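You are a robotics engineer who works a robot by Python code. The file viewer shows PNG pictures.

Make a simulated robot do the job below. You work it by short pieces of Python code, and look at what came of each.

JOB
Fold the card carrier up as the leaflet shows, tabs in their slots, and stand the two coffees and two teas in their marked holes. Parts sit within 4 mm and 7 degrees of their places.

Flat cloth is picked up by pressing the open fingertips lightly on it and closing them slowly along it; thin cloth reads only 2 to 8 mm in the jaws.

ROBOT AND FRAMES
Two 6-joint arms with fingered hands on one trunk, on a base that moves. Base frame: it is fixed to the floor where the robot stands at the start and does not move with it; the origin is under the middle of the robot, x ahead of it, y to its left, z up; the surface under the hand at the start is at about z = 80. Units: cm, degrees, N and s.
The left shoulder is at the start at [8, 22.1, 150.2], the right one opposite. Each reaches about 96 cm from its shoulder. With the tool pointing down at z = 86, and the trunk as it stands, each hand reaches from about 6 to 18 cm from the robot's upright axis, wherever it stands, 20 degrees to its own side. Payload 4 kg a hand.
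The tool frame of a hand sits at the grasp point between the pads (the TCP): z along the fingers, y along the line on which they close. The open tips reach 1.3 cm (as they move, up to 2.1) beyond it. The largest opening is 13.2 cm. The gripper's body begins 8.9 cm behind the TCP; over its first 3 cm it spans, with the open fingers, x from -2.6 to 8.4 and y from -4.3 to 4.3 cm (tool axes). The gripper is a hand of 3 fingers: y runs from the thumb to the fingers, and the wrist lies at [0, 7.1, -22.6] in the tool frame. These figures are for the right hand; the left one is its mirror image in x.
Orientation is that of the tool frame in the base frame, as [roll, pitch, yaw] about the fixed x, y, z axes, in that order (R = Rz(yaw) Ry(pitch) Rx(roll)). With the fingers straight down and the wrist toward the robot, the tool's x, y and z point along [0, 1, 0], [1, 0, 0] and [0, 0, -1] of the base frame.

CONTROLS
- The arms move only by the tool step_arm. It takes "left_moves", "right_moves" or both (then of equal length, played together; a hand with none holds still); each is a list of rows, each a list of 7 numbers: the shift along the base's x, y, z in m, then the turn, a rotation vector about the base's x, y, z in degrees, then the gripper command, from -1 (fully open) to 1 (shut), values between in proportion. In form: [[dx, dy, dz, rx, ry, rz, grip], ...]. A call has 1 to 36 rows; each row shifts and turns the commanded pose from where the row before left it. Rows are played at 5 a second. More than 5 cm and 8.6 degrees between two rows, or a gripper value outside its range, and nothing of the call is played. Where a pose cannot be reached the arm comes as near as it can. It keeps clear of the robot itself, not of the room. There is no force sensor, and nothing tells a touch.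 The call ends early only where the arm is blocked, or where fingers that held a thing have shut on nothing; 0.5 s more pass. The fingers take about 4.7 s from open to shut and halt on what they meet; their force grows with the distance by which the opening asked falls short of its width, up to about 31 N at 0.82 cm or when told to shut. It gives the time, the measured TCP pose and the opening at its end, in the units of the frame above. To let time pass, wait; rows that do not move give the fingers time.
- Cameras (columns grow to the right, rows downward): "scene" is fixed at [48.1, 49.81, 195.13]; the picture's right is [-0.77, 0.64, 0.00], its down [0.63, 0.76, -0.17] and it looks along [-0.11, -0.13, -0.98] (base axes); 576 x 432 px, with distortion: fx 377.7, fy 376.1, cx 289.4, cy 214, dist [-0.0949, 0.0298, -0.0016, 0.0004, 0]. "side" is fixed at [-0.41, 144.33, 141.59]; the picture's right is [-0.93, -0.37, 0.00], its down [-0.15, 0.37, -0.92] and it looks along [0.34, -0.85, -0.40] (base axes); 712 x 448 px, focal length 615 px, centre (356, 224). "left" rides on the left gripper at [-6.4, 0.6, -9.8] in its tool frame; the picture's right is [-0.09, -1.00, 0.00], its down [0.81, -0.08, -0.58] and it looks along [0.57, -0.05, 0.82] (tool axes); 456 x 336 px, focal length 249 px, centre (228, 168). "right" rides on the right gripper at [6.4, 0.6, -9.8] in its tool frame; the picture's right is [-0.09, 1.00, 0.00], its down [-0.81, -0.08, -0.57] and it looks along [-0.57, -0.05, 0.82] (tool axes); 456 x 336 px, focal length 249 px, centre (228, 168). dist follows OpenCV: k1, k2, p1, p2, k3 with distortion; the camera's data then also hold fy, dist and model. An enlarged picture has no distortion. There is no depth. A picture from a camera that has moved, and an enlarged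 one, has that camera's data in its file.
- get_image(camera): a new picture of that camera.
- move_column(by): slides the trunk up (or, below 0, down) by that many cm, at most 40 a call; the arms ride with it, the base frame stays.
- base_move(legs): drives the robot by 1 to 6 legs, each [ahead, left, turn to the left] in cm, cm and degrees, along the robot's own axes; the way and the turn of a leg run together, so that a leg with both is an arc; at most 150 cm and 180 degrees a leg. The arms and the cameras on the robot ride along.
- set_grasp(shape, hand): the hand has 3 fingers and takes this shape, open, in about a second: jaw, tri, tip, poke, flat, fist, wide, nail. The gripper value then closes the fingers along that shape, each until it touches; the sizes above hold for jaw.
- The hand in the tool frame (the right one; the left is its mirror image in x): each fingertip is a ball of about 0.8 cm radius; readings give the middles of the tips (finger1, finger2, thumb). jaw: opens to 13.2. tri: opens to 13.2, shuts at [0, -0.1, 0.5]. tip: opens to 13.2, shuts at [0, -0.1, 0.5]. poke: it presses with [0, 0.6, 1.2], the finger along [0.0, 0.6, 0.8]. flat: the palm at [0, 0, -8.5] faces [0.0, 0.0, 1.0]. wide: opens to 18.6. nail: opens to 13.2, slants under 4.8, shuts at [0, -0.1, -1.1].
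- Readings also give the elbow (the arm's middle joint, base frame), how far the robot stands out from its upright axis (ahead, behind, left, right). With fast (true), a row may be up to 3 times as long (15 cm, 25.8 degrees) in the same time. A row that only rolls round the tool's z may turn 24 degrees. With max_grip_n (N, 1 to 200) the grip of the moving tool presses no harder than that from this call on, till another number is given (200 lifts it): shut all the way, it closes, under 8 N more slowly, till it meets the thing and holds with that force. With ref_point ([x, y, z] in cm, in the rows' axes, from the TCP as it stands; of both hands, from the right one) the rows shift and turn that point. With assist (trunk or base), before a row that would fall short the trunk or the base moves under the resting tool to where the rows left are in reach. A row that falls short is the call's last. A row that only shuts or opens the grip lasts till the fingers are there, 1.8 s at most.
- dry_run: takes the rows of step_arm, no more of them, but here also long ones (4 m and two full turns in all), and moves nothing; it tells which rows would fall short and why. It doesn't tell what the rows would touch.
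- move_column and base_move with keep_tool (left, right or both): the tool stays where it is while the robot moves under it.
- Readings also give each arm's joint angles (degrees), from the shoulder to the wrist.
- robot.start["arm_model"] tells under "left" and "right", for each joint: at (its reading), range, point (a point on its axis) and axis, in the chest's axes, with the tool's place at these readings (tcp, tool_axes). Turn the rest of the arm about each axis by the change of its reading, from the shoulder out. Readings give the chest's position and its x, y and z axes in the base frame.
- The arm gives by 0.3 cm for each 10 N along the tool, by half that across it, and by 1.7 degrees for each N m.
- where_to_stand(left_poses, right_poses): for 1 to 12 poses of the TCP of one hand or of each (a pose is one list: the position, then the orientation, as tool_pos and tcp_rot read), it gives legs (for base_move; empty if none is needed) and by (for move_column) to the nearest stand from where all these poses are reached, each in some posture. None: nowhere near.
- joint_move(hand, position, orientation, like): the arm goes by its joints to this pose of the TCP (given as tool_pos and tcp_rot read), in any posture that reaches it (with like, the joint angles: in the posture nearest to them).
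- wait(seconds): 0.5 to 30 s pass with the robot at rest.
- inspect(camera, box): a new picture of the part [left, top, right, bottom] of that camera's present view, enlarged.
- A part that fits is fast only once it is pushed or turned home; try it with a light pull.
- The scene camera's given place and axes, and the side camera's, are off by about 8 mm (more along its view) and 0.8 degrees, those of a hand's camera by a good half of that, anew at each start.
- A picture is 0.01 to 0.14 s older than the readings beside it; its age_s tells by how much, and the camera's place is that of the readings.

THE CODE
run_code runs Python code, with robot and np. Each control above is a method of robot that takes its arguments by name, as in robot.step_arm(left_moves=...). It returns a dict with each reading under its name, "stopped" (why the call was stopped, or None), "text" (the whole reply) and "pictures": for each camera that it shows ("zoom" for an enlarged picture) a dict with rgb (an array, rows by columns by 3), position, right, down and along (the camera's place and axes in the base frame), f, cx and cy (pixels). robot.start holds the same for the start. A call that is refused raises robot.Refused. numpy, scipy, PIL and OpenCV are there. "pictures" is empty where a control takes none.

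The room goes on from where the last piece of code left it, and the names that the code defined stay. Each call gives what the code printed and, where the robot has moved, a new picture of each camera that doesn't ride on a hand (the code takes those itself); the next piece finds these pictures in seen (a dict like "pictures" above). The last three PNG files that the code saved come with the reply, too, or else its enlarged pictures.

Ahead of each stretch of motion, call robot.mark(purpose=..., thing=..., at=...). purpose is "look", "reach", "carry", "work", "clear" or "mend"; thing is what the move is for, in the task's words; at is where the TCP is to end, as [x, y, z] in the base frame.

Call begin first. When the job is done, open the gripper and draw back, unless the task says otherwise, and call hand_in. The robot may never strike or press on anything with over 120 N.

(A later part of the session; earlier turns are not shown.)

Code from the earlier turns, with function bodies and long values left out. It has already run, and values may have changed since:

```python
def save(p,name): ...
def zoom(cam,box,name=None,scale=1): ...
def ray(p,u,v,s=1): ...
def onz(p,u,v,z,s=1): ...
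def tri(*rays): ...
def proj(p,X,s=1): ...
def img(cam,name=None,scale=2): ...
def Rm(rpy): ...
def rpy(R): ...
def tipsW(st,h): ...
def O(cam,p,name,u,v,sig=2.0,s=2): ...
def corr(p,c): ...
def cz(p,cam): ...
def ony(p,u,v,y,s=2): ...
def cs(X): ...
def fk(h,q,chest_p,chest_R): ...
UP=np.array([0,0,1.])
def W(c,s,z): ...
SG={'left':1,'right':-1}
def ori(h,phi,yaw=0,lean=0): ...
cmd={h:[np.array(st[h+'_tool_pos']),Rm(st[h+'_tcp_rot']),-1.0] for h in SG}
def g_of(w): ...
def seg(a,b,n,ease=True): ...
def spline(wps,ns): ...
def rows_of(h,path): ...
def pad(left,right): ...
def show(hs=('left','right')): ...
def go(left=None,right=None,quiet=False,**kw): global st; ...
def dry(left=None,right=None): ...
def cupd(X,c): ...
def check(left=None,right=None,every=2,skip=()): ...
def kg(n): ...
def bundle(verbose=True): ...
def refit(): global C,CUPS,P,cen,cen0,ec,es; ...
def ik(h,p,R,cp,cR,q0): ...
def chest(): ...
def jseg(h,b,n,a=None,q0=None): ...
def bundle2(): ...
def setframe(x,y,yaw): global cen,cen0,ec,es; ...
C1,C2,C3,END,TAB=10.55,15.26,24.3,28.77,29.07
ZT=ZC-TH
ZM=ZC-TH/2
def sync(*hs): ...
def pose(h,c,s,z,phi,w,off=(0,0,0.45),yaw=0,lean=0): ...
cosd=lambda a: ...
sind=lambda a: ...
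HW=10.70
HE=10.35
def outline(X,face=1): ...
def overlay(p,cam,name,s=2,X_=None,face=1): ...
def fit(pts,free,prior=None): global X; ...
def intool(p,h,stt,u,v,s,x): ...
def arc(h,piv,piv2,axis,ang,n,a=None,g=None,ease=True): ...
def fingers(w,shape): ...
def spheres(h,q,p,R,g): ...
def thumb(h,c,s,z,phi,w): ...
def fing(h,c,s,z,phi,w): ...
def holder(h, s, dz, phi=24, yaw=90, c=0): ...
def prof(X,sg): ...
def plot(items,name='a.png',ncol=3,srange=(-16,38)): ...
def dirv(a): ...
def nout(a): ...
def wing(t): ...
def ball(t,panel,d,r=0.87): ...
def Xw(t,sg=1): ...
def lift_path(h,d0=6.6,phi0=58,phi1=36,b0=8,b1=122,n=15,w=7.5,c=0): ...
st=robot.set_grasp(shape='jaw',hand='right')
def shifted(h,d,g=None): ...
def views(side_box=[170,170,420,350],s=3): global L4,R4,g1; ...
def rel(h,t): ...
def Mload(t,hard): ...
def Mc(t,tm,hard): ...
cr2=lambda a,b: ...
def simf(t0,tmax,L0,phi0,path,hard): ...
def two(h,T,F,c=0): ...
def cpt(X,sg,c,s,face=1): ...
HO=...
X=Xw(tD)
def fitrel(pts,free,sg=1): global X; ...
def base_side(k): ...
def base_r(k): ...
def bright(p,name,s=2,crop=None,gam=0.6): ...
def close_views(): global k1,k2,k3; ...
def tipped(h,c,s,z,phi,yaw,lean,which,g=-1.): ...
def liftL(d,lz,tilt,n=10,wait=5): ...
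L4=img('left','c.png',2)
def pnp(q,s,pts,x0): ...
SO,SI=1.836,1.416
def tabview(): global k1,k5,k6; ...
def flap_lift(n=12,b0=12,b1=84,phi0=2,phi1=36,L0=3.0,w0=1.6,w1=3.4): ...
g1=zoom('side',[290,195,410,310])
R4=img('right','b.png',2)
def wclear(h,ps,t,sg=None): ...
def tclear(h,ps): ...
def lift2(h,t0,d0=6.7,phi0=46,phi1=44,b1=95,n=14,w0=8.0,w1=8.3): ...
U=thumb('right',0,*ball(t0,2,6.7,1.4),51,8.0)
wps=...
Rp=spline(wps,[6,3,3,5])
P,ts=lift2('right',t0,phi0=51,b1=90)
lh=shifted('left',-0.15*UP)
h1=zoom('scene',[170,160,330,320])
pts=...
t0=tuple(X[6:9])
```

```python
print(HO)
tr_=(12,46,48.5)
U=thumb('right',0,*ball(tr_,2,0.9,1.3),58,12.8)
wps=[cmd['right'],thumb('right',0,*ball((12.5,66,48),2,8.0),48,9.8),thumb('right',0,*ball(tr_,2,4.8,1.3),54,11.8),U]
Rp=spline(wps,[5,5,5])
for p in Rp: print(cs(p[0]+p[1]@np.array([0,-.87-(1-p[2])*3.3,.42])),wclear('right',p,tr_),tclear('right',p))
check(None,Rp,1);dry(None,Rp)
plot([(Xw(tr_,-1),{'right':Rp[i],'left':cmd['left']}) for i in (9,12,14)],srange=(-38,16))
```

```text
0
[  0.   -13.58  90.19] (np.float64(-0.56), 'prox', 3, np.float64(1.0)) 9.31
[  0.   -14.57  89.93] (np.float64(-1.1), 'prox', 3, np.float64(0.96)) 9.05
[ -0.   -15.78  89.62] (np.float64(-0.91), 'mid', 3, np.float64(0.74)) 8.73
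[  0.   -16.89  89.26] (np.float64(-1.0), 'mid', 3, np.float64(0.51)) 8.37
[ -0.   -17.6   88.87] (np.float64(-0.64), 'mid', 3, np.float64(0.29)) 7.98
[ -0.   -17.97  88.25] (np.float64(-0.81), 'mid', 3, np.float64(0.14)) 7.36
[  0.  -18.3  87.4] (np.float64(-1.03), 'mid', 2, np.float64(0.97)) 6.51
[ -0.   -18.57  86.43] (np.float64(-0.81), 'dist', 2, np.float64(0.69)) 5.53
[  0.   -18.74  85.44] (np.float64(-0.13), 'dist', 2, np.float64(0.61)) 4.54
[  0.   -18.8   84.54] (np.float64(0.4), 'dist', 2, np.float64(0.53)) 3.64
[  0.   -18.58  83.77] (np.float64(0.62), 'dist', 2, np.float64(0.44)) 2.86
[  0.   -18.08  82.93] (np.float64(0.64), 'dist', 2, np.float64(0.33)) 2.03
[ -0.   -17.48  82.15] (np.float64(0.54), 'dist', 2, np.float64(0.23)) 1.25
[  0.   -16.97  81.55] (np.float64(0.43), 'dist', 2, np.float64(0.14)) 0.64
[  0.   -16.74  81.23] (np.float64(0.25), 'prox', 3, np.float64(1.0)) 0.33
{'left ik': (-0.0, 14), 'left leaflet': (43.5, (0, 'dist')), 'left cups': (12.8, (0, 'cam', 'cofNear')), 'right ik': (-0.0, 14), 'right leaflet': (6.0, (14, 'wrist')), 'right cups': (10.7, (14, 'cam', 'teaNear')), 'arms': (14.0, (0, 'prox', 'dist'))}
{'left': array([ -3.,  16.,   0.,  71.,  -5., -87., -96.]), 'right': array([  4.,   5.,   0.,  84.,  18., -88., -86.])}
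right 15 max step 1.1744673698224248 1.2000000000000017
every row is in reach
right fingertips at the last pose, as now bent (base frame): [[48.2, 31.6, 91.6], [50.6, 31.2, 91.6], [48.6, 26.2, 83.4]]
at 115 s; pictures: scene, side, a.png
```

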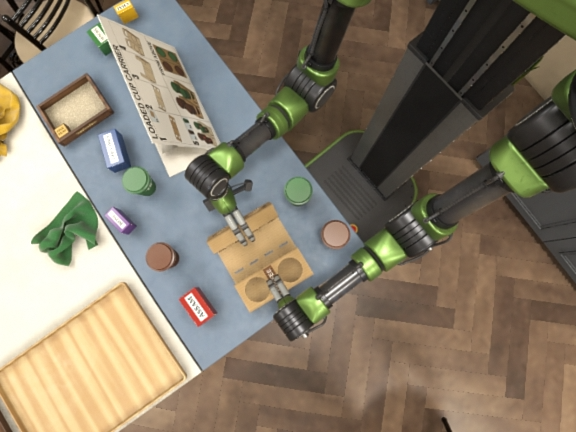

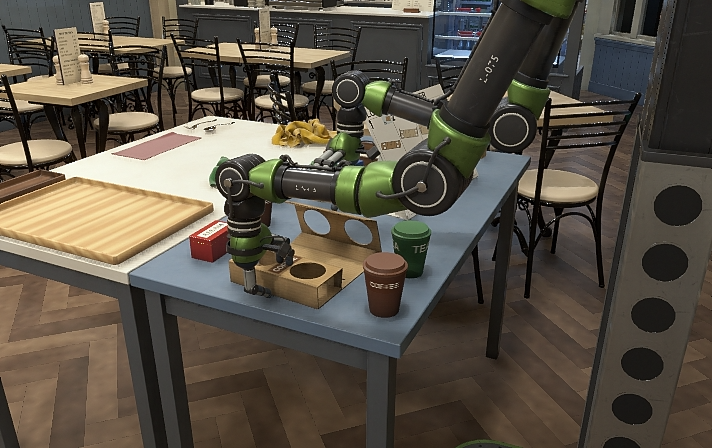

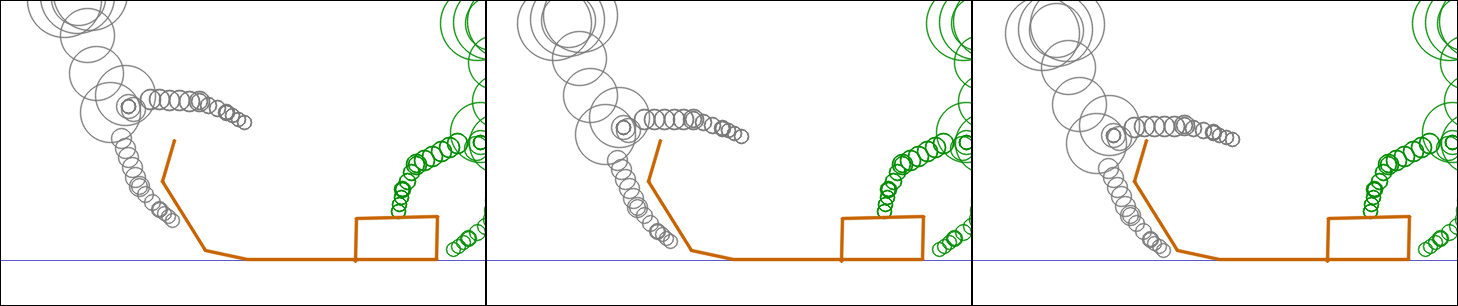

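```python
def wallpt(t1,d1=None):
    c2=wing((t1,0,0))[1]
    if d1 is None: return c2+0.88*dirv(-22)
    return ball((t1,0,0),1,d1)
def thumb_on_wall(t1):
    u=np.clip((t1-30)/45,0,1);u=3*u*u-2*u**3
    a=-22+(t1-90+22)*min(1,u*1.6);d=4.71-1.0*max(0,(u-0.45)/0.55)
    return np.array([C1,ZM])+d*dirv(t1)+0.88*dirv(a)
for phi in (60,64,68,72):
  for w in (12,13.2):
    print(phi,w,[float(wclear('right',thumb('right',0,*thumb_on_wall(t1),phi,w),(t1,t2,48.5))[0]) for t2 in (47,60) for t1 in (13,25,35,45,55,70)],tclear('right',thumb('right',0,16.2,81.05,phi,w)))
    check(None,[thumb('right',0,17.5,82,phi,w)])
def fclear(h,ps,t):
    w=wing(t);best=9
    for c_,r,nm in spheres(h,st[h+'_joint angles'],*ps)[:-14]:
        if nm in('elbow','fore','wrist'):continue
        v=cs(c_)[1:]*[SG[h],1]
        for k in (1,2):
            a,b=w[k],w[k+1];u=np.clip((v-a)@(b-a)/((b-a)@(b-a)),0,1);best=min(best,np.linalg.norm(v-a-u*(b-a))-r-0.11)
    return round(float(best),1)
for phi in (60,64,68,72):
    print(phi,[fclear('right',thumb('right',0,*thumb_on_wall(t1),phi,13.2),(t1,t2,48.5)) for t2 in (47,60) for t1 in (13,25,35,45,55,70)])
```

```text
60 12 [-0.47, -0.86, -0.77, -0.89, -0.61, -0.03, -0.84, -0.63, -0.71, -0.28, -0.03, -0.03] 0.15
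{'left ik': (-0.0, 0), 'left leaflet': (43.5, (0, 'dist')), 'left cups': (12.8, (0, 'cam', 'cofNear')), 'right ik': (-0.0, 0), 'right leaflet': (4.8, (0, 'wrist')), 'right cups': (11.7, (0, 'cam', 'teaNear')), 'arms': (16.5, (0, 'mid', 'dist'))}
{'left': array([ -3.,  16.,   0.,  71.,  -5., -87., -96.]), 'right': array([  7.,   5.,   0.,  85.,  20., -89., -88.])}
60 13.2 [-0.16, -0.26, -0.07, -0.02, -0.02, -0.03, -0.33, -0.02, -0.02, -0.02, -0.02, -0.03] 0.14
{'left ik': (-0.0, 0), 'left leaflet': (43.5, (0, 'dist')), 'left cups': (12.8, (0, 'cam', 'cofNear')), 'right ik': (-0.0, 0), 'right leaflet': (5.1, (0, 'wrist')), 'right cups': (11.6, (0, 'cam', 'teaNear')), 'arms': (16.3, (0, 'mid', 'dist'))}
{'left': array([ -3.,  16.,   0.,  71.,  -5., -87., -96.]), 'right': array([  6.,   5.,   0.,  86.,  20., -90., -88.])}
64 12 [-0.64, -0.68, -0.76, -0.65, -0.32, -0.04, -0.73, -0.47, -0.59, -0.03, -0.03, -0.04] 0.15
{'left ik': (-0.0, 0), 'left leaflet': (43.5, (0, 'dist')), 'left cups': (12.8, (0, 'cam', 'cofNear')), 'right ik': (-0.0, 0), 'right leaflet': (3.4, (0, 'wrist')), 'right cups': (12.1, (0, 'cam', 'teaNear')), 'arms': (17.5, (0, 'mid', 'dist'))}
{'left': array([ -3.,  16.,   0.,  71.,  -5., -87., -96.]), 'right': array([  9.,   5.,   0.,  83.,  24., -88., -91.])}
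64 13.2 [-0.25, -0.16, -0.03, -0.02, -0.02, -0.03, -0.14, -0.03, -0.03, -0.02, -0.02, -0.03] 0.14
{'left ik': (-0.0, 0), 'left leaflet': (43.5, (0, 'dist')), 'left cups': (12.8, (0, 'cam', 'cofNear')), 'right ik': (-0.0, 0), 'right leaflet': (3.8, (0, 'wrist')), 'right cups': (12.1, (0, 'cam', 'teaNear')), 'arms': (17.4, (0, 'mid', 'dist'))}
{'left': array([ -3.,  16.,   0.,  71.,  -5., -87., -96.]), 'right': array([  9.,   5.,   0.,  84.,  24., -89., -90.])}
68 12 [-0.73, -0.51, -0.63, -0.48, -0.03, -0.04, -0.61, -0.49, -0.41, -0.03, -0.03, -0.04] 0.15
{'left ik': (-0.0, 0), 'left leaflet': (43.5, (0, 'dist')), 'left cups': (12.8, (0, 'cam', 'cofNear')), 'right ik': (-0.0, 0), 'right leaflet': (2.2, (0, 'wrist')), 'right cups': (12.6, (0, 'cam', 'teaNear')), 'arms': (18.4, (0, 'mid', 'dist'))}
{'left': array([ -3.,  16.,   0.,  71.,  -5., -87., -96.]), 'right': array([ 11.,   5.,   0.,  81.,  28., -88., -94.])}
68 13.2 [-0.23, -0.05, -0.03, -0.02, -0.02, -0.03, -0.03, -0.03, -0.03, -0.02, -0.02, -0.03] 0.14
{'left ik': (-0.0, 0), 'left leaflet': (43.5, (0, 'dist')), 'left cups': (12.8, (0, 'cam', 'cofNear')), 'right ik': (-0.0, 0), 'right leaflet': (2.5, (0, 'wrist')), 'right cups': (12.5, (0, 'cam', 'teaNear')), 'arms': (18.4, (0, 'mid', 'dist'))}
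{'left': array([ -3.,  16.,   0.,  71.,  -5., -87., -96.]), 'right': array([ 11.,   5.,   0.,  82.,  28., -88., -93.])}
72 12 [-0.69, -0.42, -0.55, -0.28, -0.03, -0.04, -0.57, -0.51, -0.04, -0.03, -0.03, -0.04] 0.15
{'left ik': (-0.0, 0), 'left leaflet': (43.5, (0, 'dist')), 'left cups': (12.8, (0, 'cam', 'cofNear')), 'right ik': (-0.0, 0), 'right leaflet': (1.2, (0, 'wrist')), 'right cups': (13.0, (0, 'cam', 'teaNear')), 'arms': (19.4, (0, 'mid', 'dist'))}
{'left': array([ -3.,  16.,   0.,  71.,  -5., -87., -96.]), 'right': array([ 13.,   6.,   0.,  78.,  32., -87., -97.])}
72 13.2 [-0.11, -0.03, -0.03, -0.03, -0.02, -0.04, -0.03, -0.03, -0.03, -0.03, -0.02, -0.04] 0.14
{'left ik': (-0.0, 0), 'left leaflet': (43.5, (0, 'dist')), 'left cups': (12.8, (0, 'cam', 'cofNear')), 'right ik': (-0.0, 0), 'right leaflet': (1.5, (0, 'wrist')), 'right cups': (13.0, (0, 'cam', 'teaNear')), 'arms': (19.5, (0, 'mid', 'dist'))}
{'left': array([ -3.,  16.,   0.,  71.,  -5., -87., -96.]), 'right': array([ 13.,   6.,   0.,  79.,  32., -88., -96.])}
60 [-0.2, -0.3, -0.1, -0.0, 0.3, 1.9, -0.3, 0.0, 0.2, 0.6, 2.0, 3.8]
64 [-0.2, -0.2, 0.0, 0.2, 0.5, 2.6, -0.1, 0.1, 0.4, 1.2, 2.7, 4.3]
68 [-0.2, -0.0, 0.2, 0.4, 1.2, 3.2, 0.0, 0.2, 0.7, 2.0, 3.4, 4.8]
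72 [-0.1, 0.1, 0.3, 0.7, 2.0, 3.8, 0.2, 0.5, 1.2, 2.8, 4.0, 5.3]
at 115 s; pictures: none, as the robot has not moved
```

```python
U=thumb('right',0,*ball(tr_,2,0.8,1.2),63,13.2)
wps=[cmd['right'],thumb('right',0,*ball((12.5,66,48),2,8.0),48,10.2),thumb('right',0,*ball(tr_,2,4.8,1.2),56,12.4),U]
Rp=spline(wps,[5,5,5]);check(None,Rp,1)
robot.mark(purpose='reach',thing='right wall, top edge',at=[float(v) for v in U[0]])
go([shifted('left',-0.12*UP)],Rp)
X[6:9]=tr_
R4=img('right');overlay(R4,'right','b.png');g1=zoom('side',[290,195,410,310]);overlay(g1,'side','c.png');bright(R4,'a.png')
```

```text
{'left ik': (-0.0, 14), 'left leaflet': (43.5, (0, 'dist')), 'left cups': (12.8, (0, 'cam', 'cofNear')), 'right ik': (-0.0, 14), 'right leaflet': (4.4, (14, 'wrist')), 'right cups': (11.2, (14, 'cam', 'teaNear')), 'arms': (14.0, (0, 'prox', 'dist'))}
{'left': array([ -3.,  16.,   0.,  71.,  -5., -87., -96.]), 'right': array([  7.,   5.,   0.,  83.,  23., -87., -89.])}
left tcp [-0.03  9.51 83.92] err [-0.01 -0.04  0.28] rot err [-0.43 -0.14  0.14] w 5.72 q [-2.7, 16.2, 0.0, 71.3, -4.5, -86.6, -95.6]
   tips [array([-1.2 ,  6.26, 85.66]), array([ 1.15,  6.23, 85.65]), array([-0.11, 12.39, 81.43])] [[-1.17, 3.66, 0.46], [1.18, 3.68, 0.5], [-0.08, -3.79, 0.36]]
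right tcp [  0.   -13.8   88.22] err [-0.03 -0.21  0.17] rot err [-0.64 -0.21  0.11] w 13.16 q [6.7, 5.4, 0.0, 83.0, 22.3, -87.4, -89.0]
   tips [array([-1.25, -9.96, 94.57]), array([ 1.2 , -9.93, 94.48]), array([  0.05, -17.04,  81.22])] [[1.21, 7.41, 0.46], [-1.24, 7.33, 0.53], [0.0, -7.7, 0.37]]
clock 118.5 chest [-2.6, 38.47, 146.79] stopped None
at 119 s; pictures: scene, side, b.png, c.png, a.png
```

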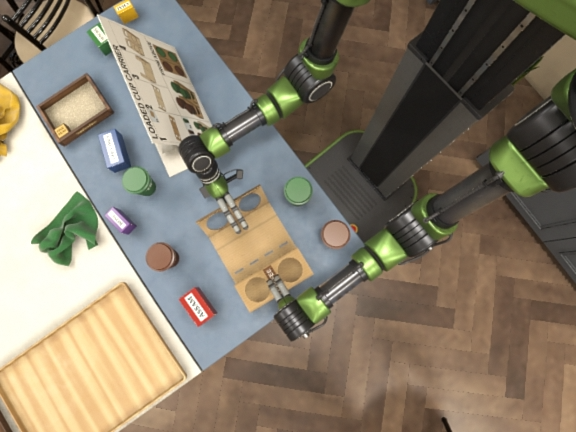

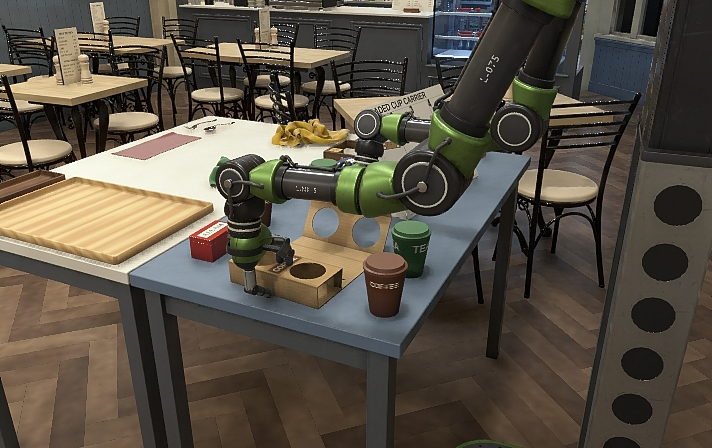

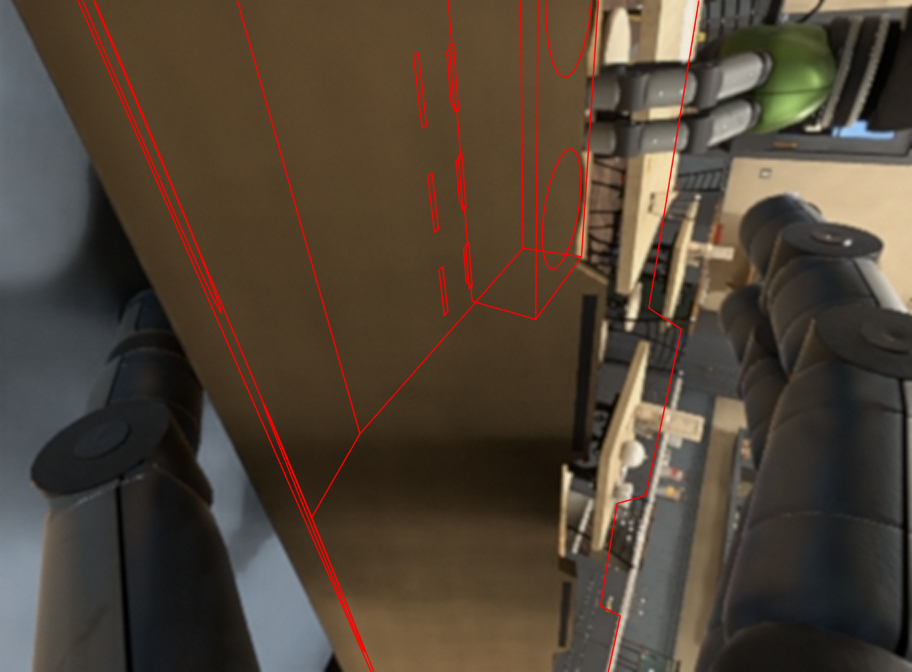

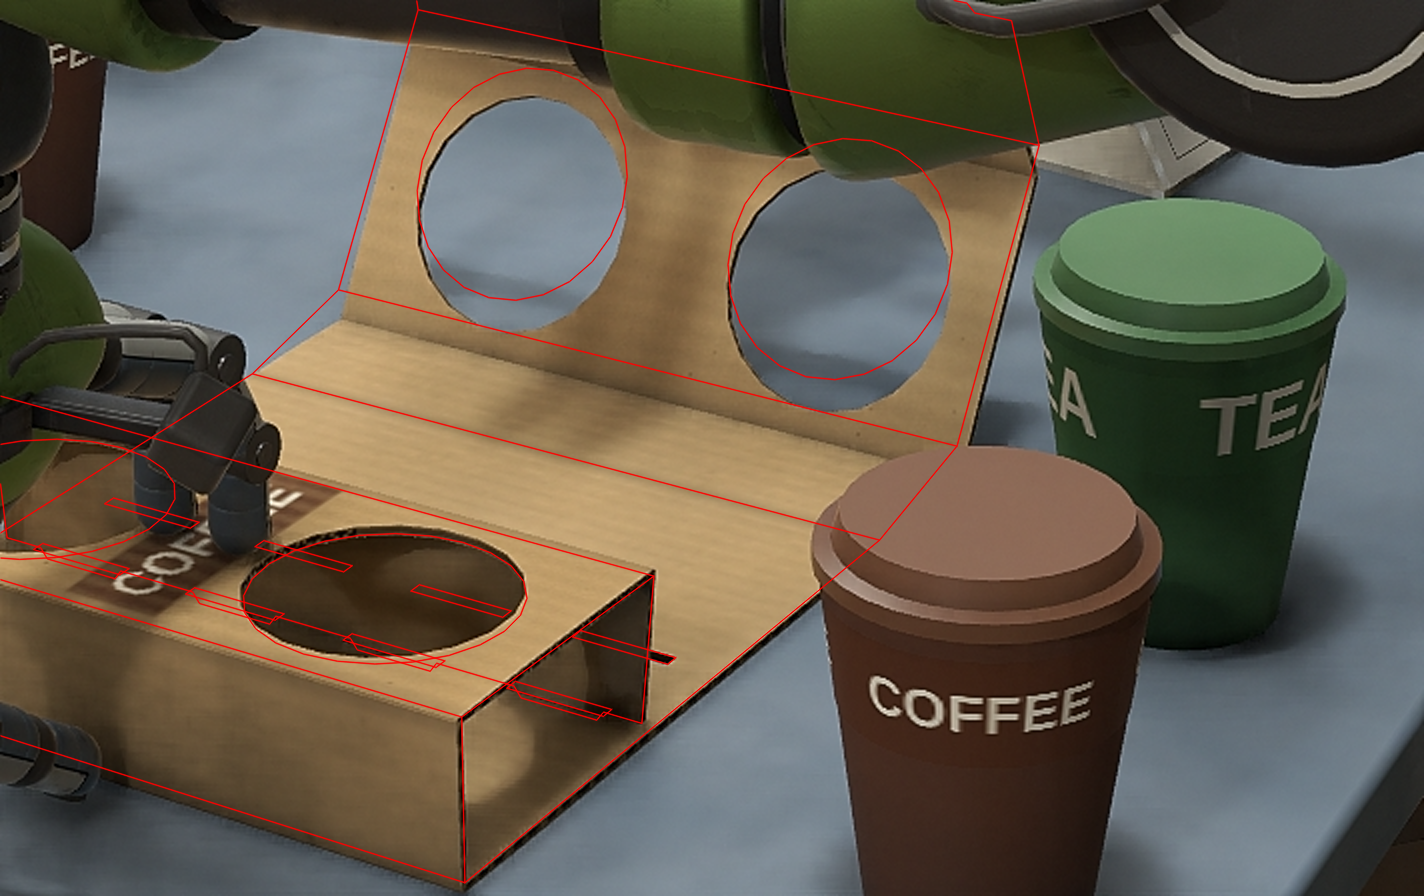

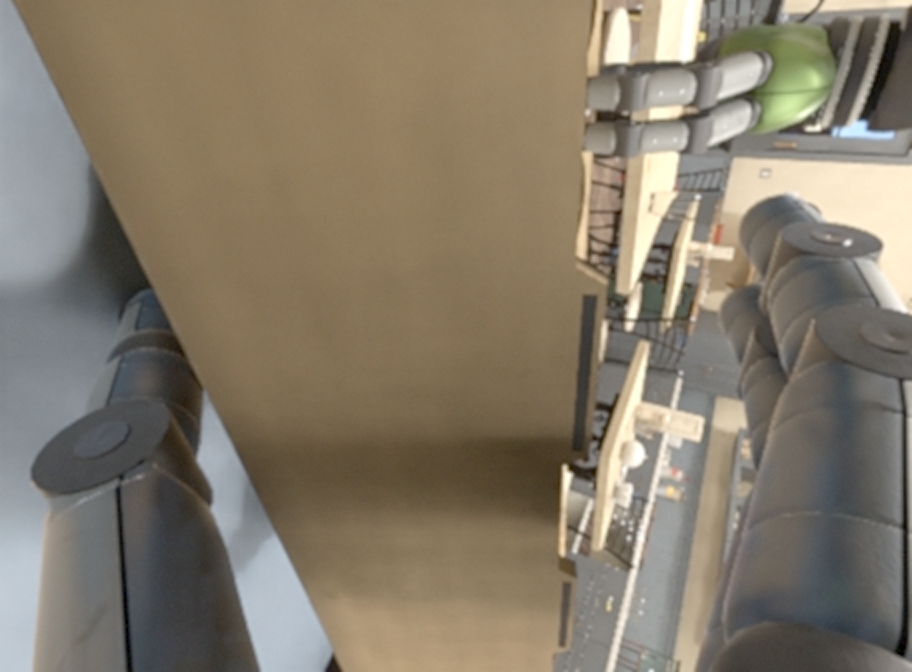

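```python
pol=lambda R,a:np.array([C1,ZM])+R*dirv(a)
print(cs(cmd['right'][0]+cmd['right'][1]@np.array([0,-7.47,.42])))
Rp=[thumb('right',0,*pol(R,a),63,13.2) for R,a in ((6.05,10),(5.95,14),(5.92,20),(5.88,27),(5.85,33))]
robot.mark(purpose='work',thing='right wall, folded up',at=[float(v) for v in Rp[-1][0]])
go(None,Rp)
X[6:9]=[22,80,48]
R4=img('right');overlay(R4,'right','b.png');g1=zoom('side',[290,195,410,310]);overlay(g1,'side','c.png')
```

```text
[  0.  -16.6  81.2]
right tcp [  0.01 -12.73  90.28] err [-0.03 -0.29  0.07] rot err [-1.02 -0.05  0.21] w 13.16 q [5.1, 5.2, 0.0, 86.8, 22.0, -90.2, -86.1]
   tips [array([-1.24, -8.85, 96.6 ]), array([ 1.21, -8.82, 96.51]), array([  0.04, -16.13,  83.34])] [[1.21, 7.41, 0.46], [-1.24, 7.33, 0.53], [0.01, -7.72, 0.26]]
clock 120.5 chest [-2.64, 38.51, 146.8] stopped None
at 121 s; pictures: scene, side, b.png, c.png
```

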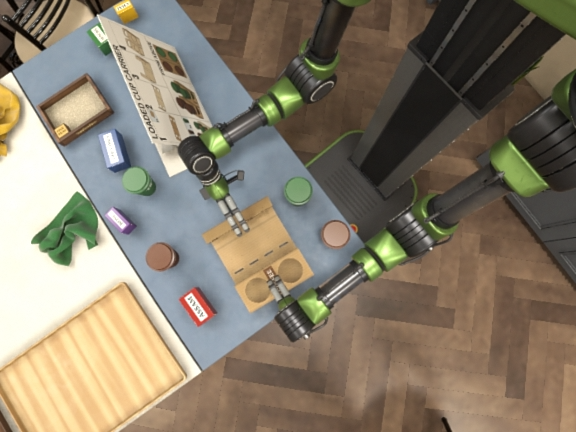

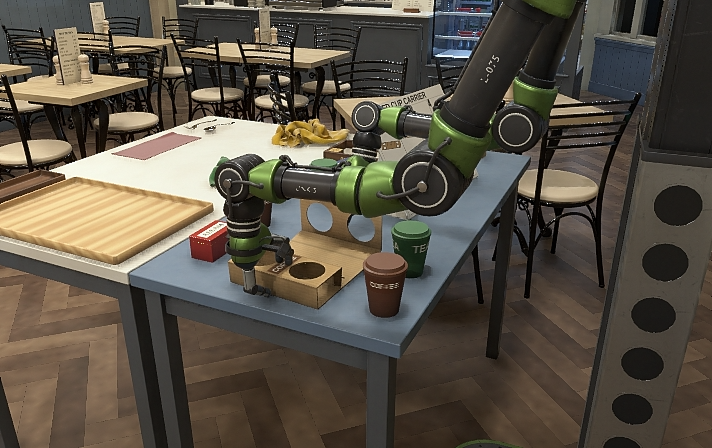

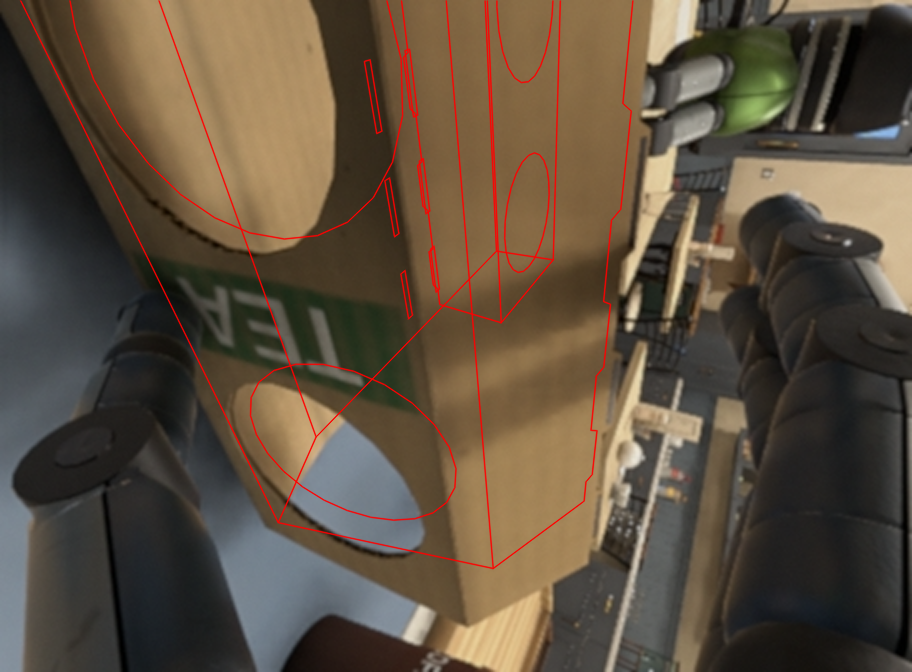

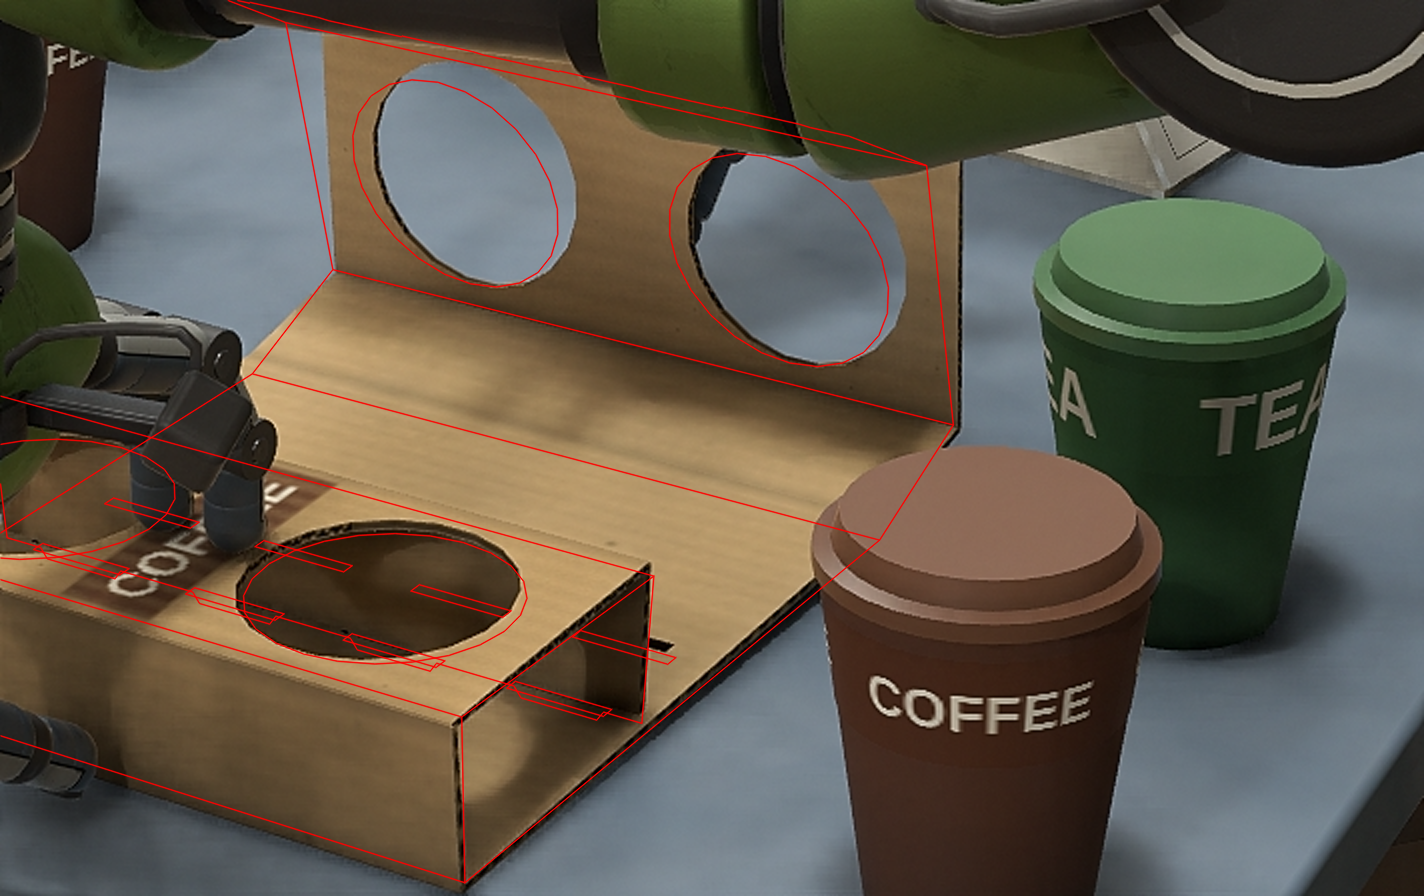

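```python
Rp=[thumb('right',0,*pol(R,a),phi,13.2) for R,a,phi in ((5.83,38,63),(5.82,45,63),(5.8,52,62),(5.76,59,61),(5.72,65,60))]
robot.mark(purpose='work',thing='right wall, folded up',at=[float(v) for v in Rp[-1][0]])
go(None,Rp);show(('left',))
X[6:9]=[56,68,48]
R4=img('right');overlay(R4,'right','b.png');g1=zoom('side',[290,195,410,310]);overlay(g1,'side','c.png');bright(g1,'a.png')
```

```text
right tcp [ 0.08 -9.73 92.22] err [ 0.06 -0.14  0.18] rot err [-0.95 -0.25 -0.29] w 13.16 q [0.0, 5.5, 0.0, 90.9, 18.9, -92.8, -79.7]
   tips [array([-1.15, -5.52, 98.33]), array([ 1.3 , -5.52, 98.25]), array([  0.13, -12.89,  85.83])] [[1.21, 7.41, 0.46], [-1.24, 7.33, 0.53], [-0.02, -7.11, 0.57]]
clock 122.3 chest [-2.62, 38.52, 146.75] stopped None
left tcp [-0.01  9.63 83.91] err [0.03 0.07 0.27] rot err [-0.52 -0.12  0.04] w 5.71 q [-2.6, 16.4, 0.0, 71.1, -4.4, -86.7, -95.8]
   tips [array([-1.19,  6.44, 85.55]), array([ 1.17,  6.38, 85.6 ]), array([-0.08, 12.5 , 81.42])] [[-1.18, 3.55, 0.51], [1.18, 3.62, 0.51], [-0.08, -3.79, 0.36]]
clock 122.3 chest [-2.62, 38.52, 146.75] stopped None
at 122 s; pictures: scene, side, b.png, c.png, a.png
```

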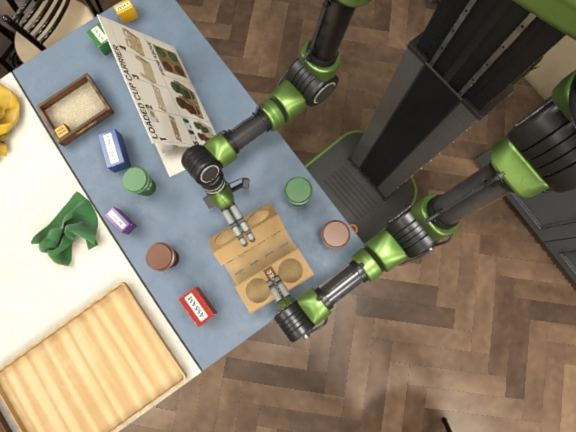

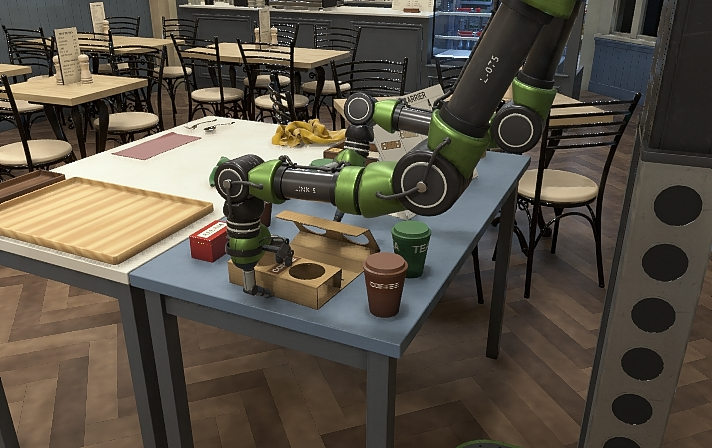

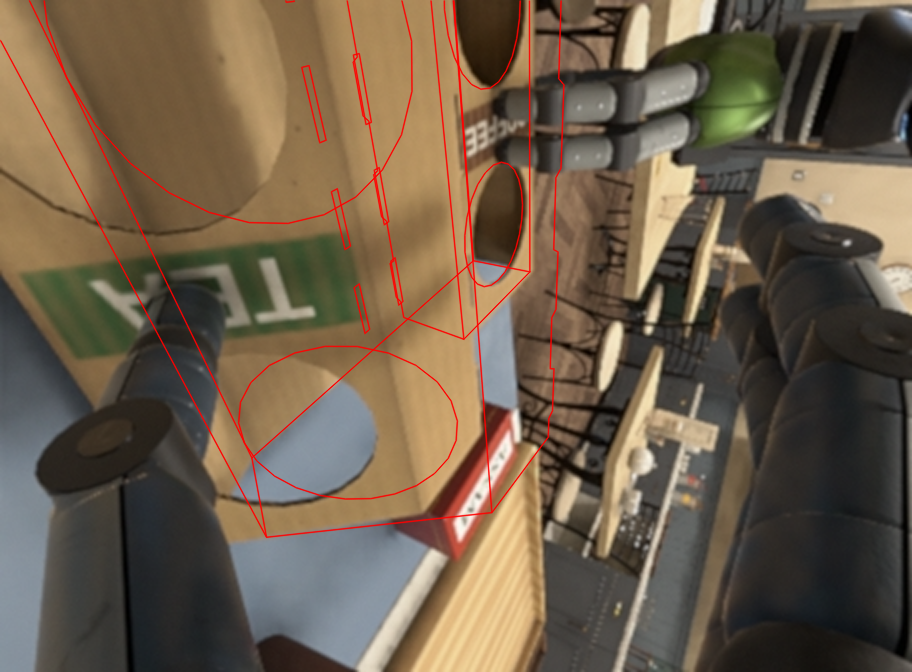

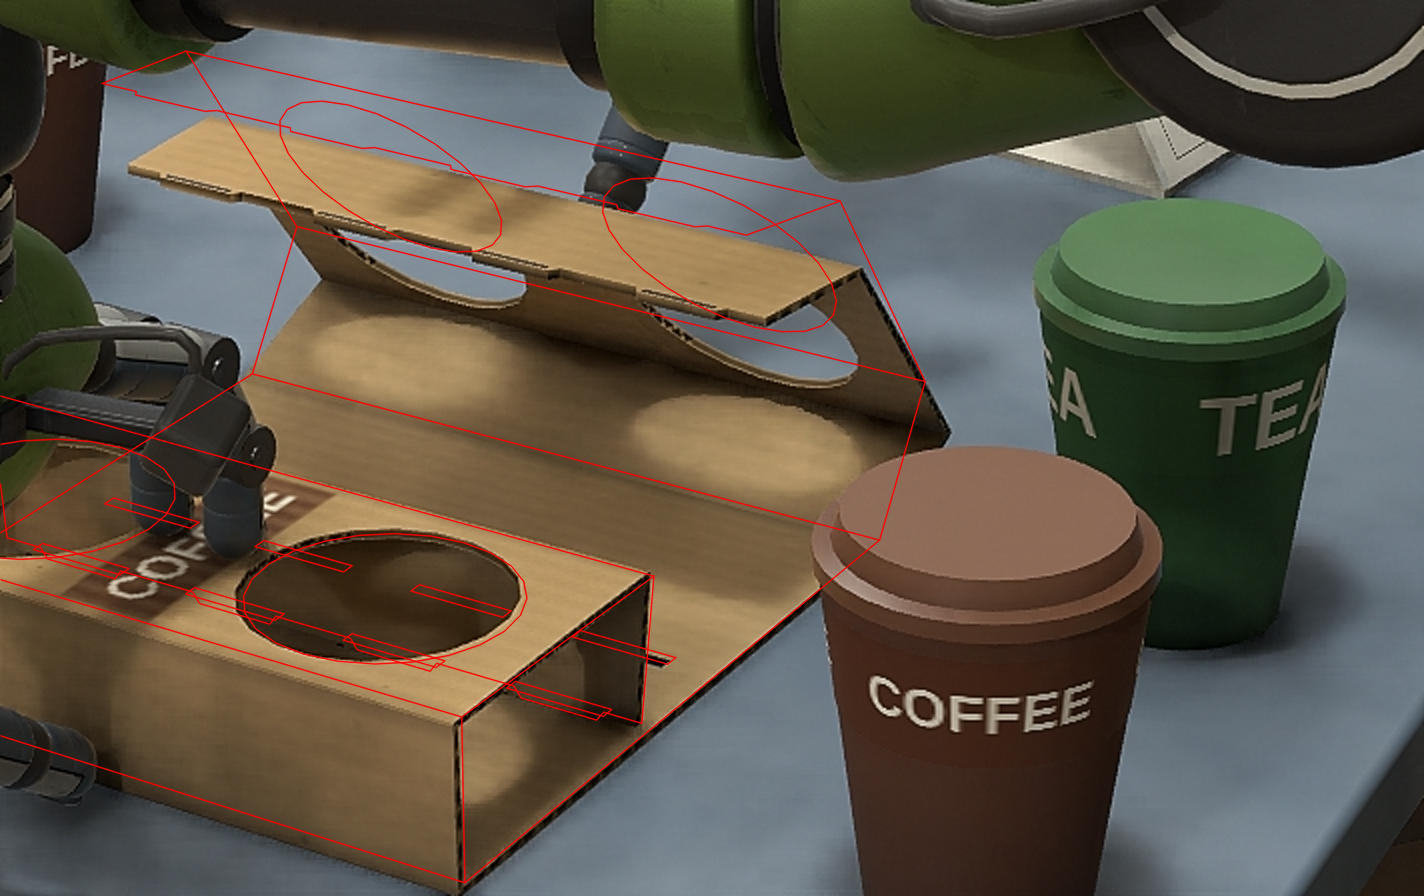

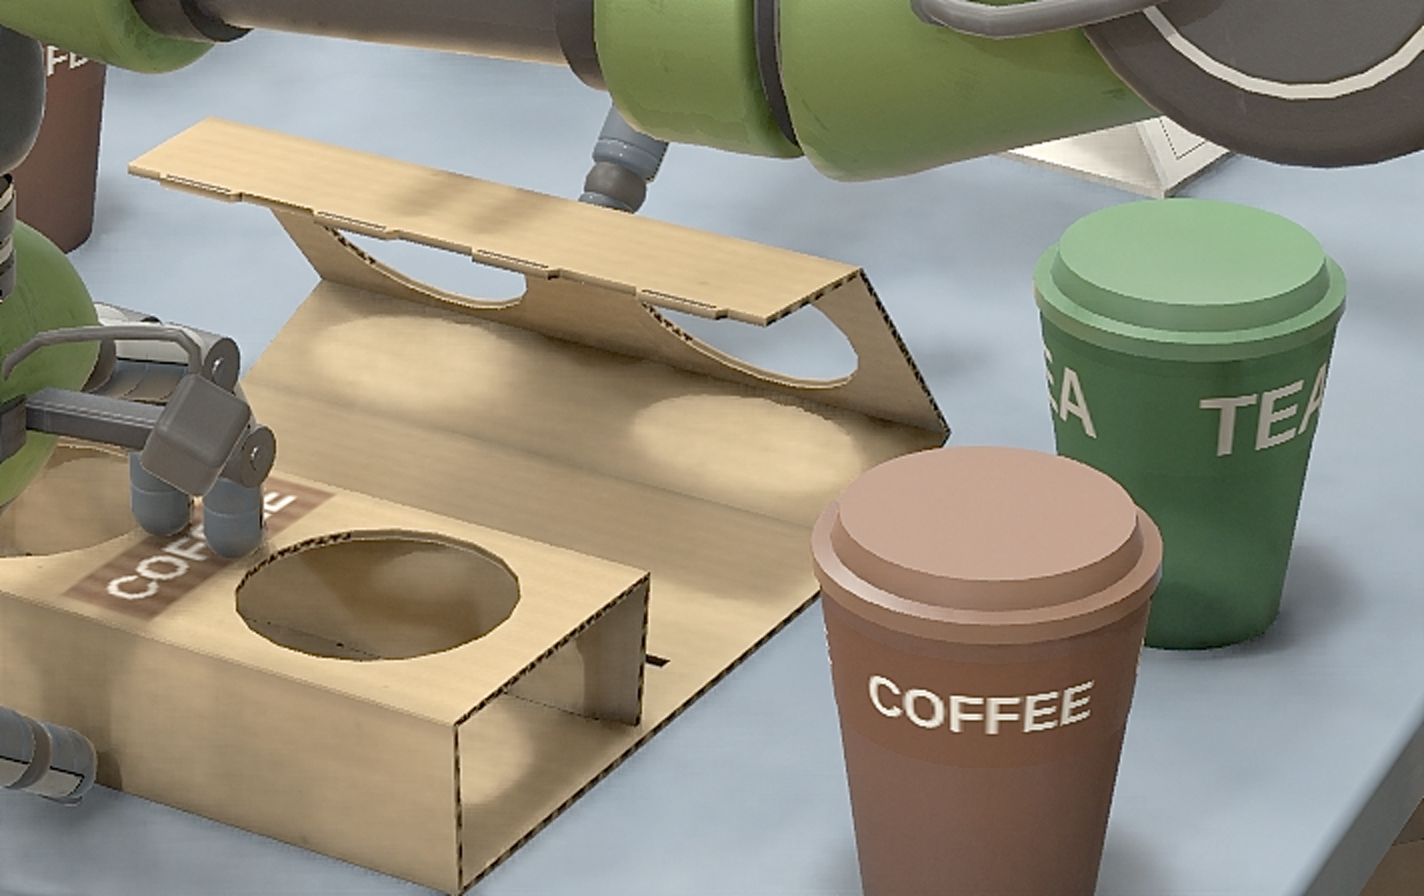

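```python
pts=[(g1,'side',2,(128,166),(-1,HE,END,-1)),(g1,'side',2,(209,117),(-1,HW,C3,-1)),(g1,'side',2,(322,281),(-1,HW,C2,1)),(g1,'side',2,(947,436),(-1,-HW,C2,0)),(g1,'side',2,(861,271),(-1,-HW,C3,0)),(g1,'side',2,(766,323),(-1,-HE,END,0)),(g1,'side',2,(460,890),(1,-HW,C1,0)),(g1,'side',2,(457,725),(1,-HW,C2,0)),(g1,'side',2,(648,577),(1,-HW,C3,0)),(g1,'side',2,(670,661),(-1,-9.29,SO,1))]
X[6:9]=[17,115,48];fitrel(pts,[0,1,2,6,7,8],-1);print(cs(np.r_[X[:2],0]));setframe(*X[:3]);rel('right',X[6:9])
wps=[cmd['right'],thumb('right',0,*ball((15,85,48),2,4.9),58,12.6),thumb('right',0,*ball((12,50,48),2,5.0,1.0),58,12.0)]
Rp=spline(wps,[4,4])
HL=fing('left',0,2.35,85.35,22,9.2)
l1=shifted('left',0.85*UP);l2=fing('left',0,2.6,86.3,23,9.2)
Lp=[cmd['left']]*7+spline([cmd['left'],l1,l2,HL],[2,6,3])
for p in Lp[6:]: print(cs(p[0]+p[1]@np.array([0,.8+(1-p[2])*3.3,.5])),cs(p[0]+p[1]@np.array([0,-.87-(1-p[2])*3.3,.42])))
check(Lp,Rp,1)
```

```text
X [ 51.01  41.96  -8.27  89.08  91.7   88.66  18.41 108.21  51.35] off [ 0.   -0.   -0.06] res [0.03 0.06 0.03 0.02 0.04 0.03 0.07 0.04 0.03 0.02]
c2 [  0.09 -14.56  81.67] c3 [ 0.04 -9.17 88.92] tab tip [-0.   -4.4  89.09]
[-0.05  0.46  0.  ]
f1 [ 5.97 98.33] [(1.39, -18.67), (18.78, 2.68), (3.99, 9.27)]
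f2 [ 5.98 98.25] [(1.37, -18.58), (18.7, 2.64), (3.97, 9.19)]
th [13.35 85.83] [(4.44, -4.47), (4.33, 1.14), (-3.83, -2.96)]
wing  [[10.55, 80.18], [15.02, 81.67], [9.63, 88.92], [4.86, 89.09]]
[ 0.08  5.78 85.35] [ 0.14 11.94 81.13]
[ 0.08  5.78 85.76] [ 0.14 11.94 81.54]
[ 0.08  5.78 86.2 ] [ 0.14 11.94 81.98]
[ 0.08  5.4  86.29] [ 0.13 12.18 81.98]
[ 0.06  4.88 86.35] [ 0.11 12.3  81.99]
[ 0.04  4.29 86.38] [ 0.08 12.35 82.01]
[ 0.02  3.67 86.38] [ 0.04 12.38 82.03]
[ 0.    3.09 86.36] [ 0.02 12.46 82.07]
[ 0.   2.6 86.3] [ 0.   12.64 82.13]
[-0.    2.49 86.05] [-0.   12.55 81.93]
[-0.    2.39 85.6 ] [-0.   12.48 81.55]
[-0.    2.35 85.35] [ 0.   12.46 81.35]
{'left ik': (-0.0, 17), 'left leaflet': (40.1, (17, 'dist')), 'left cups': (11.0, (17, 'cam', 'cofNear')), 'right ik': (-0.0, 17), 'right leaflet': (6.1, (17, 'wrist')), 'right cups': (10.9, (0, 'cam', 'teaNear')), 'arms': (13.8, (0, 'prox', 'dist'))}
{'left': array([-11.,  16.,   0.,  74., -18., -90., -87.]), 'right': array([  6.,   5.,   0.,  90.,  18., -95., -86.])}
at 122 s; pictures: none, as the robot has not moved
```

```python
robot.mark(purpose='mend',thing='right wing (eased back) and left hold',at=[float(v) for v in Rp[-1][0]])
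go(Lp,Rp)
X[6:9]=[14,53,48]
R4=img('right');overlay(R4,'right','b.png');g1=zoom('side',[290,195,410,310]);overlay(g1,'side','c.png');L4=img('left');overlay(L4,'left','a.png')
```

```text
left tcp [ 0.07  7.56 84.01] err [0.07 0.01 0.22] rot err [-0.57 -0.42 -0.03] w 9.33 q [-10.9, 15.3, 0.0, 74.5, -17.7, -90.1, -87.1]
   tips [array([-1.19,  2.22, 85.65]), array([ 1.26,  2.38, 85.69]), array([ 0.08, 12.5 , 81.59])] [[-1.24, 5.57, 0.52], [1.21, 5.43, 0.44], [-0.01, -5.49, 0.35]]
right tcp [ -0.05 -15.07  91.23] err [-0.05  0.04  0.08] rot err [-0.44 -0.24 -0.13] w 12.04 q [6.0, 5.0, 0.0, 90.6, 17.7, -94.2, -86.2]
   tips [array([ -1.28, -11.04,  96.69]), array([  1.14, -11.04,  96.72]), array([ -0.08, -18.49,  85.12])] [[1.21, 6.77, 0.47], [-1.21, 6.79, 0.47], [0.05, -6.99, 0.39]]
clock 126.4 chest [-2.59, 38.51, 146.76] stopped None
at 126 s; pictures: scene, side, b.png, c.png, a.png
```

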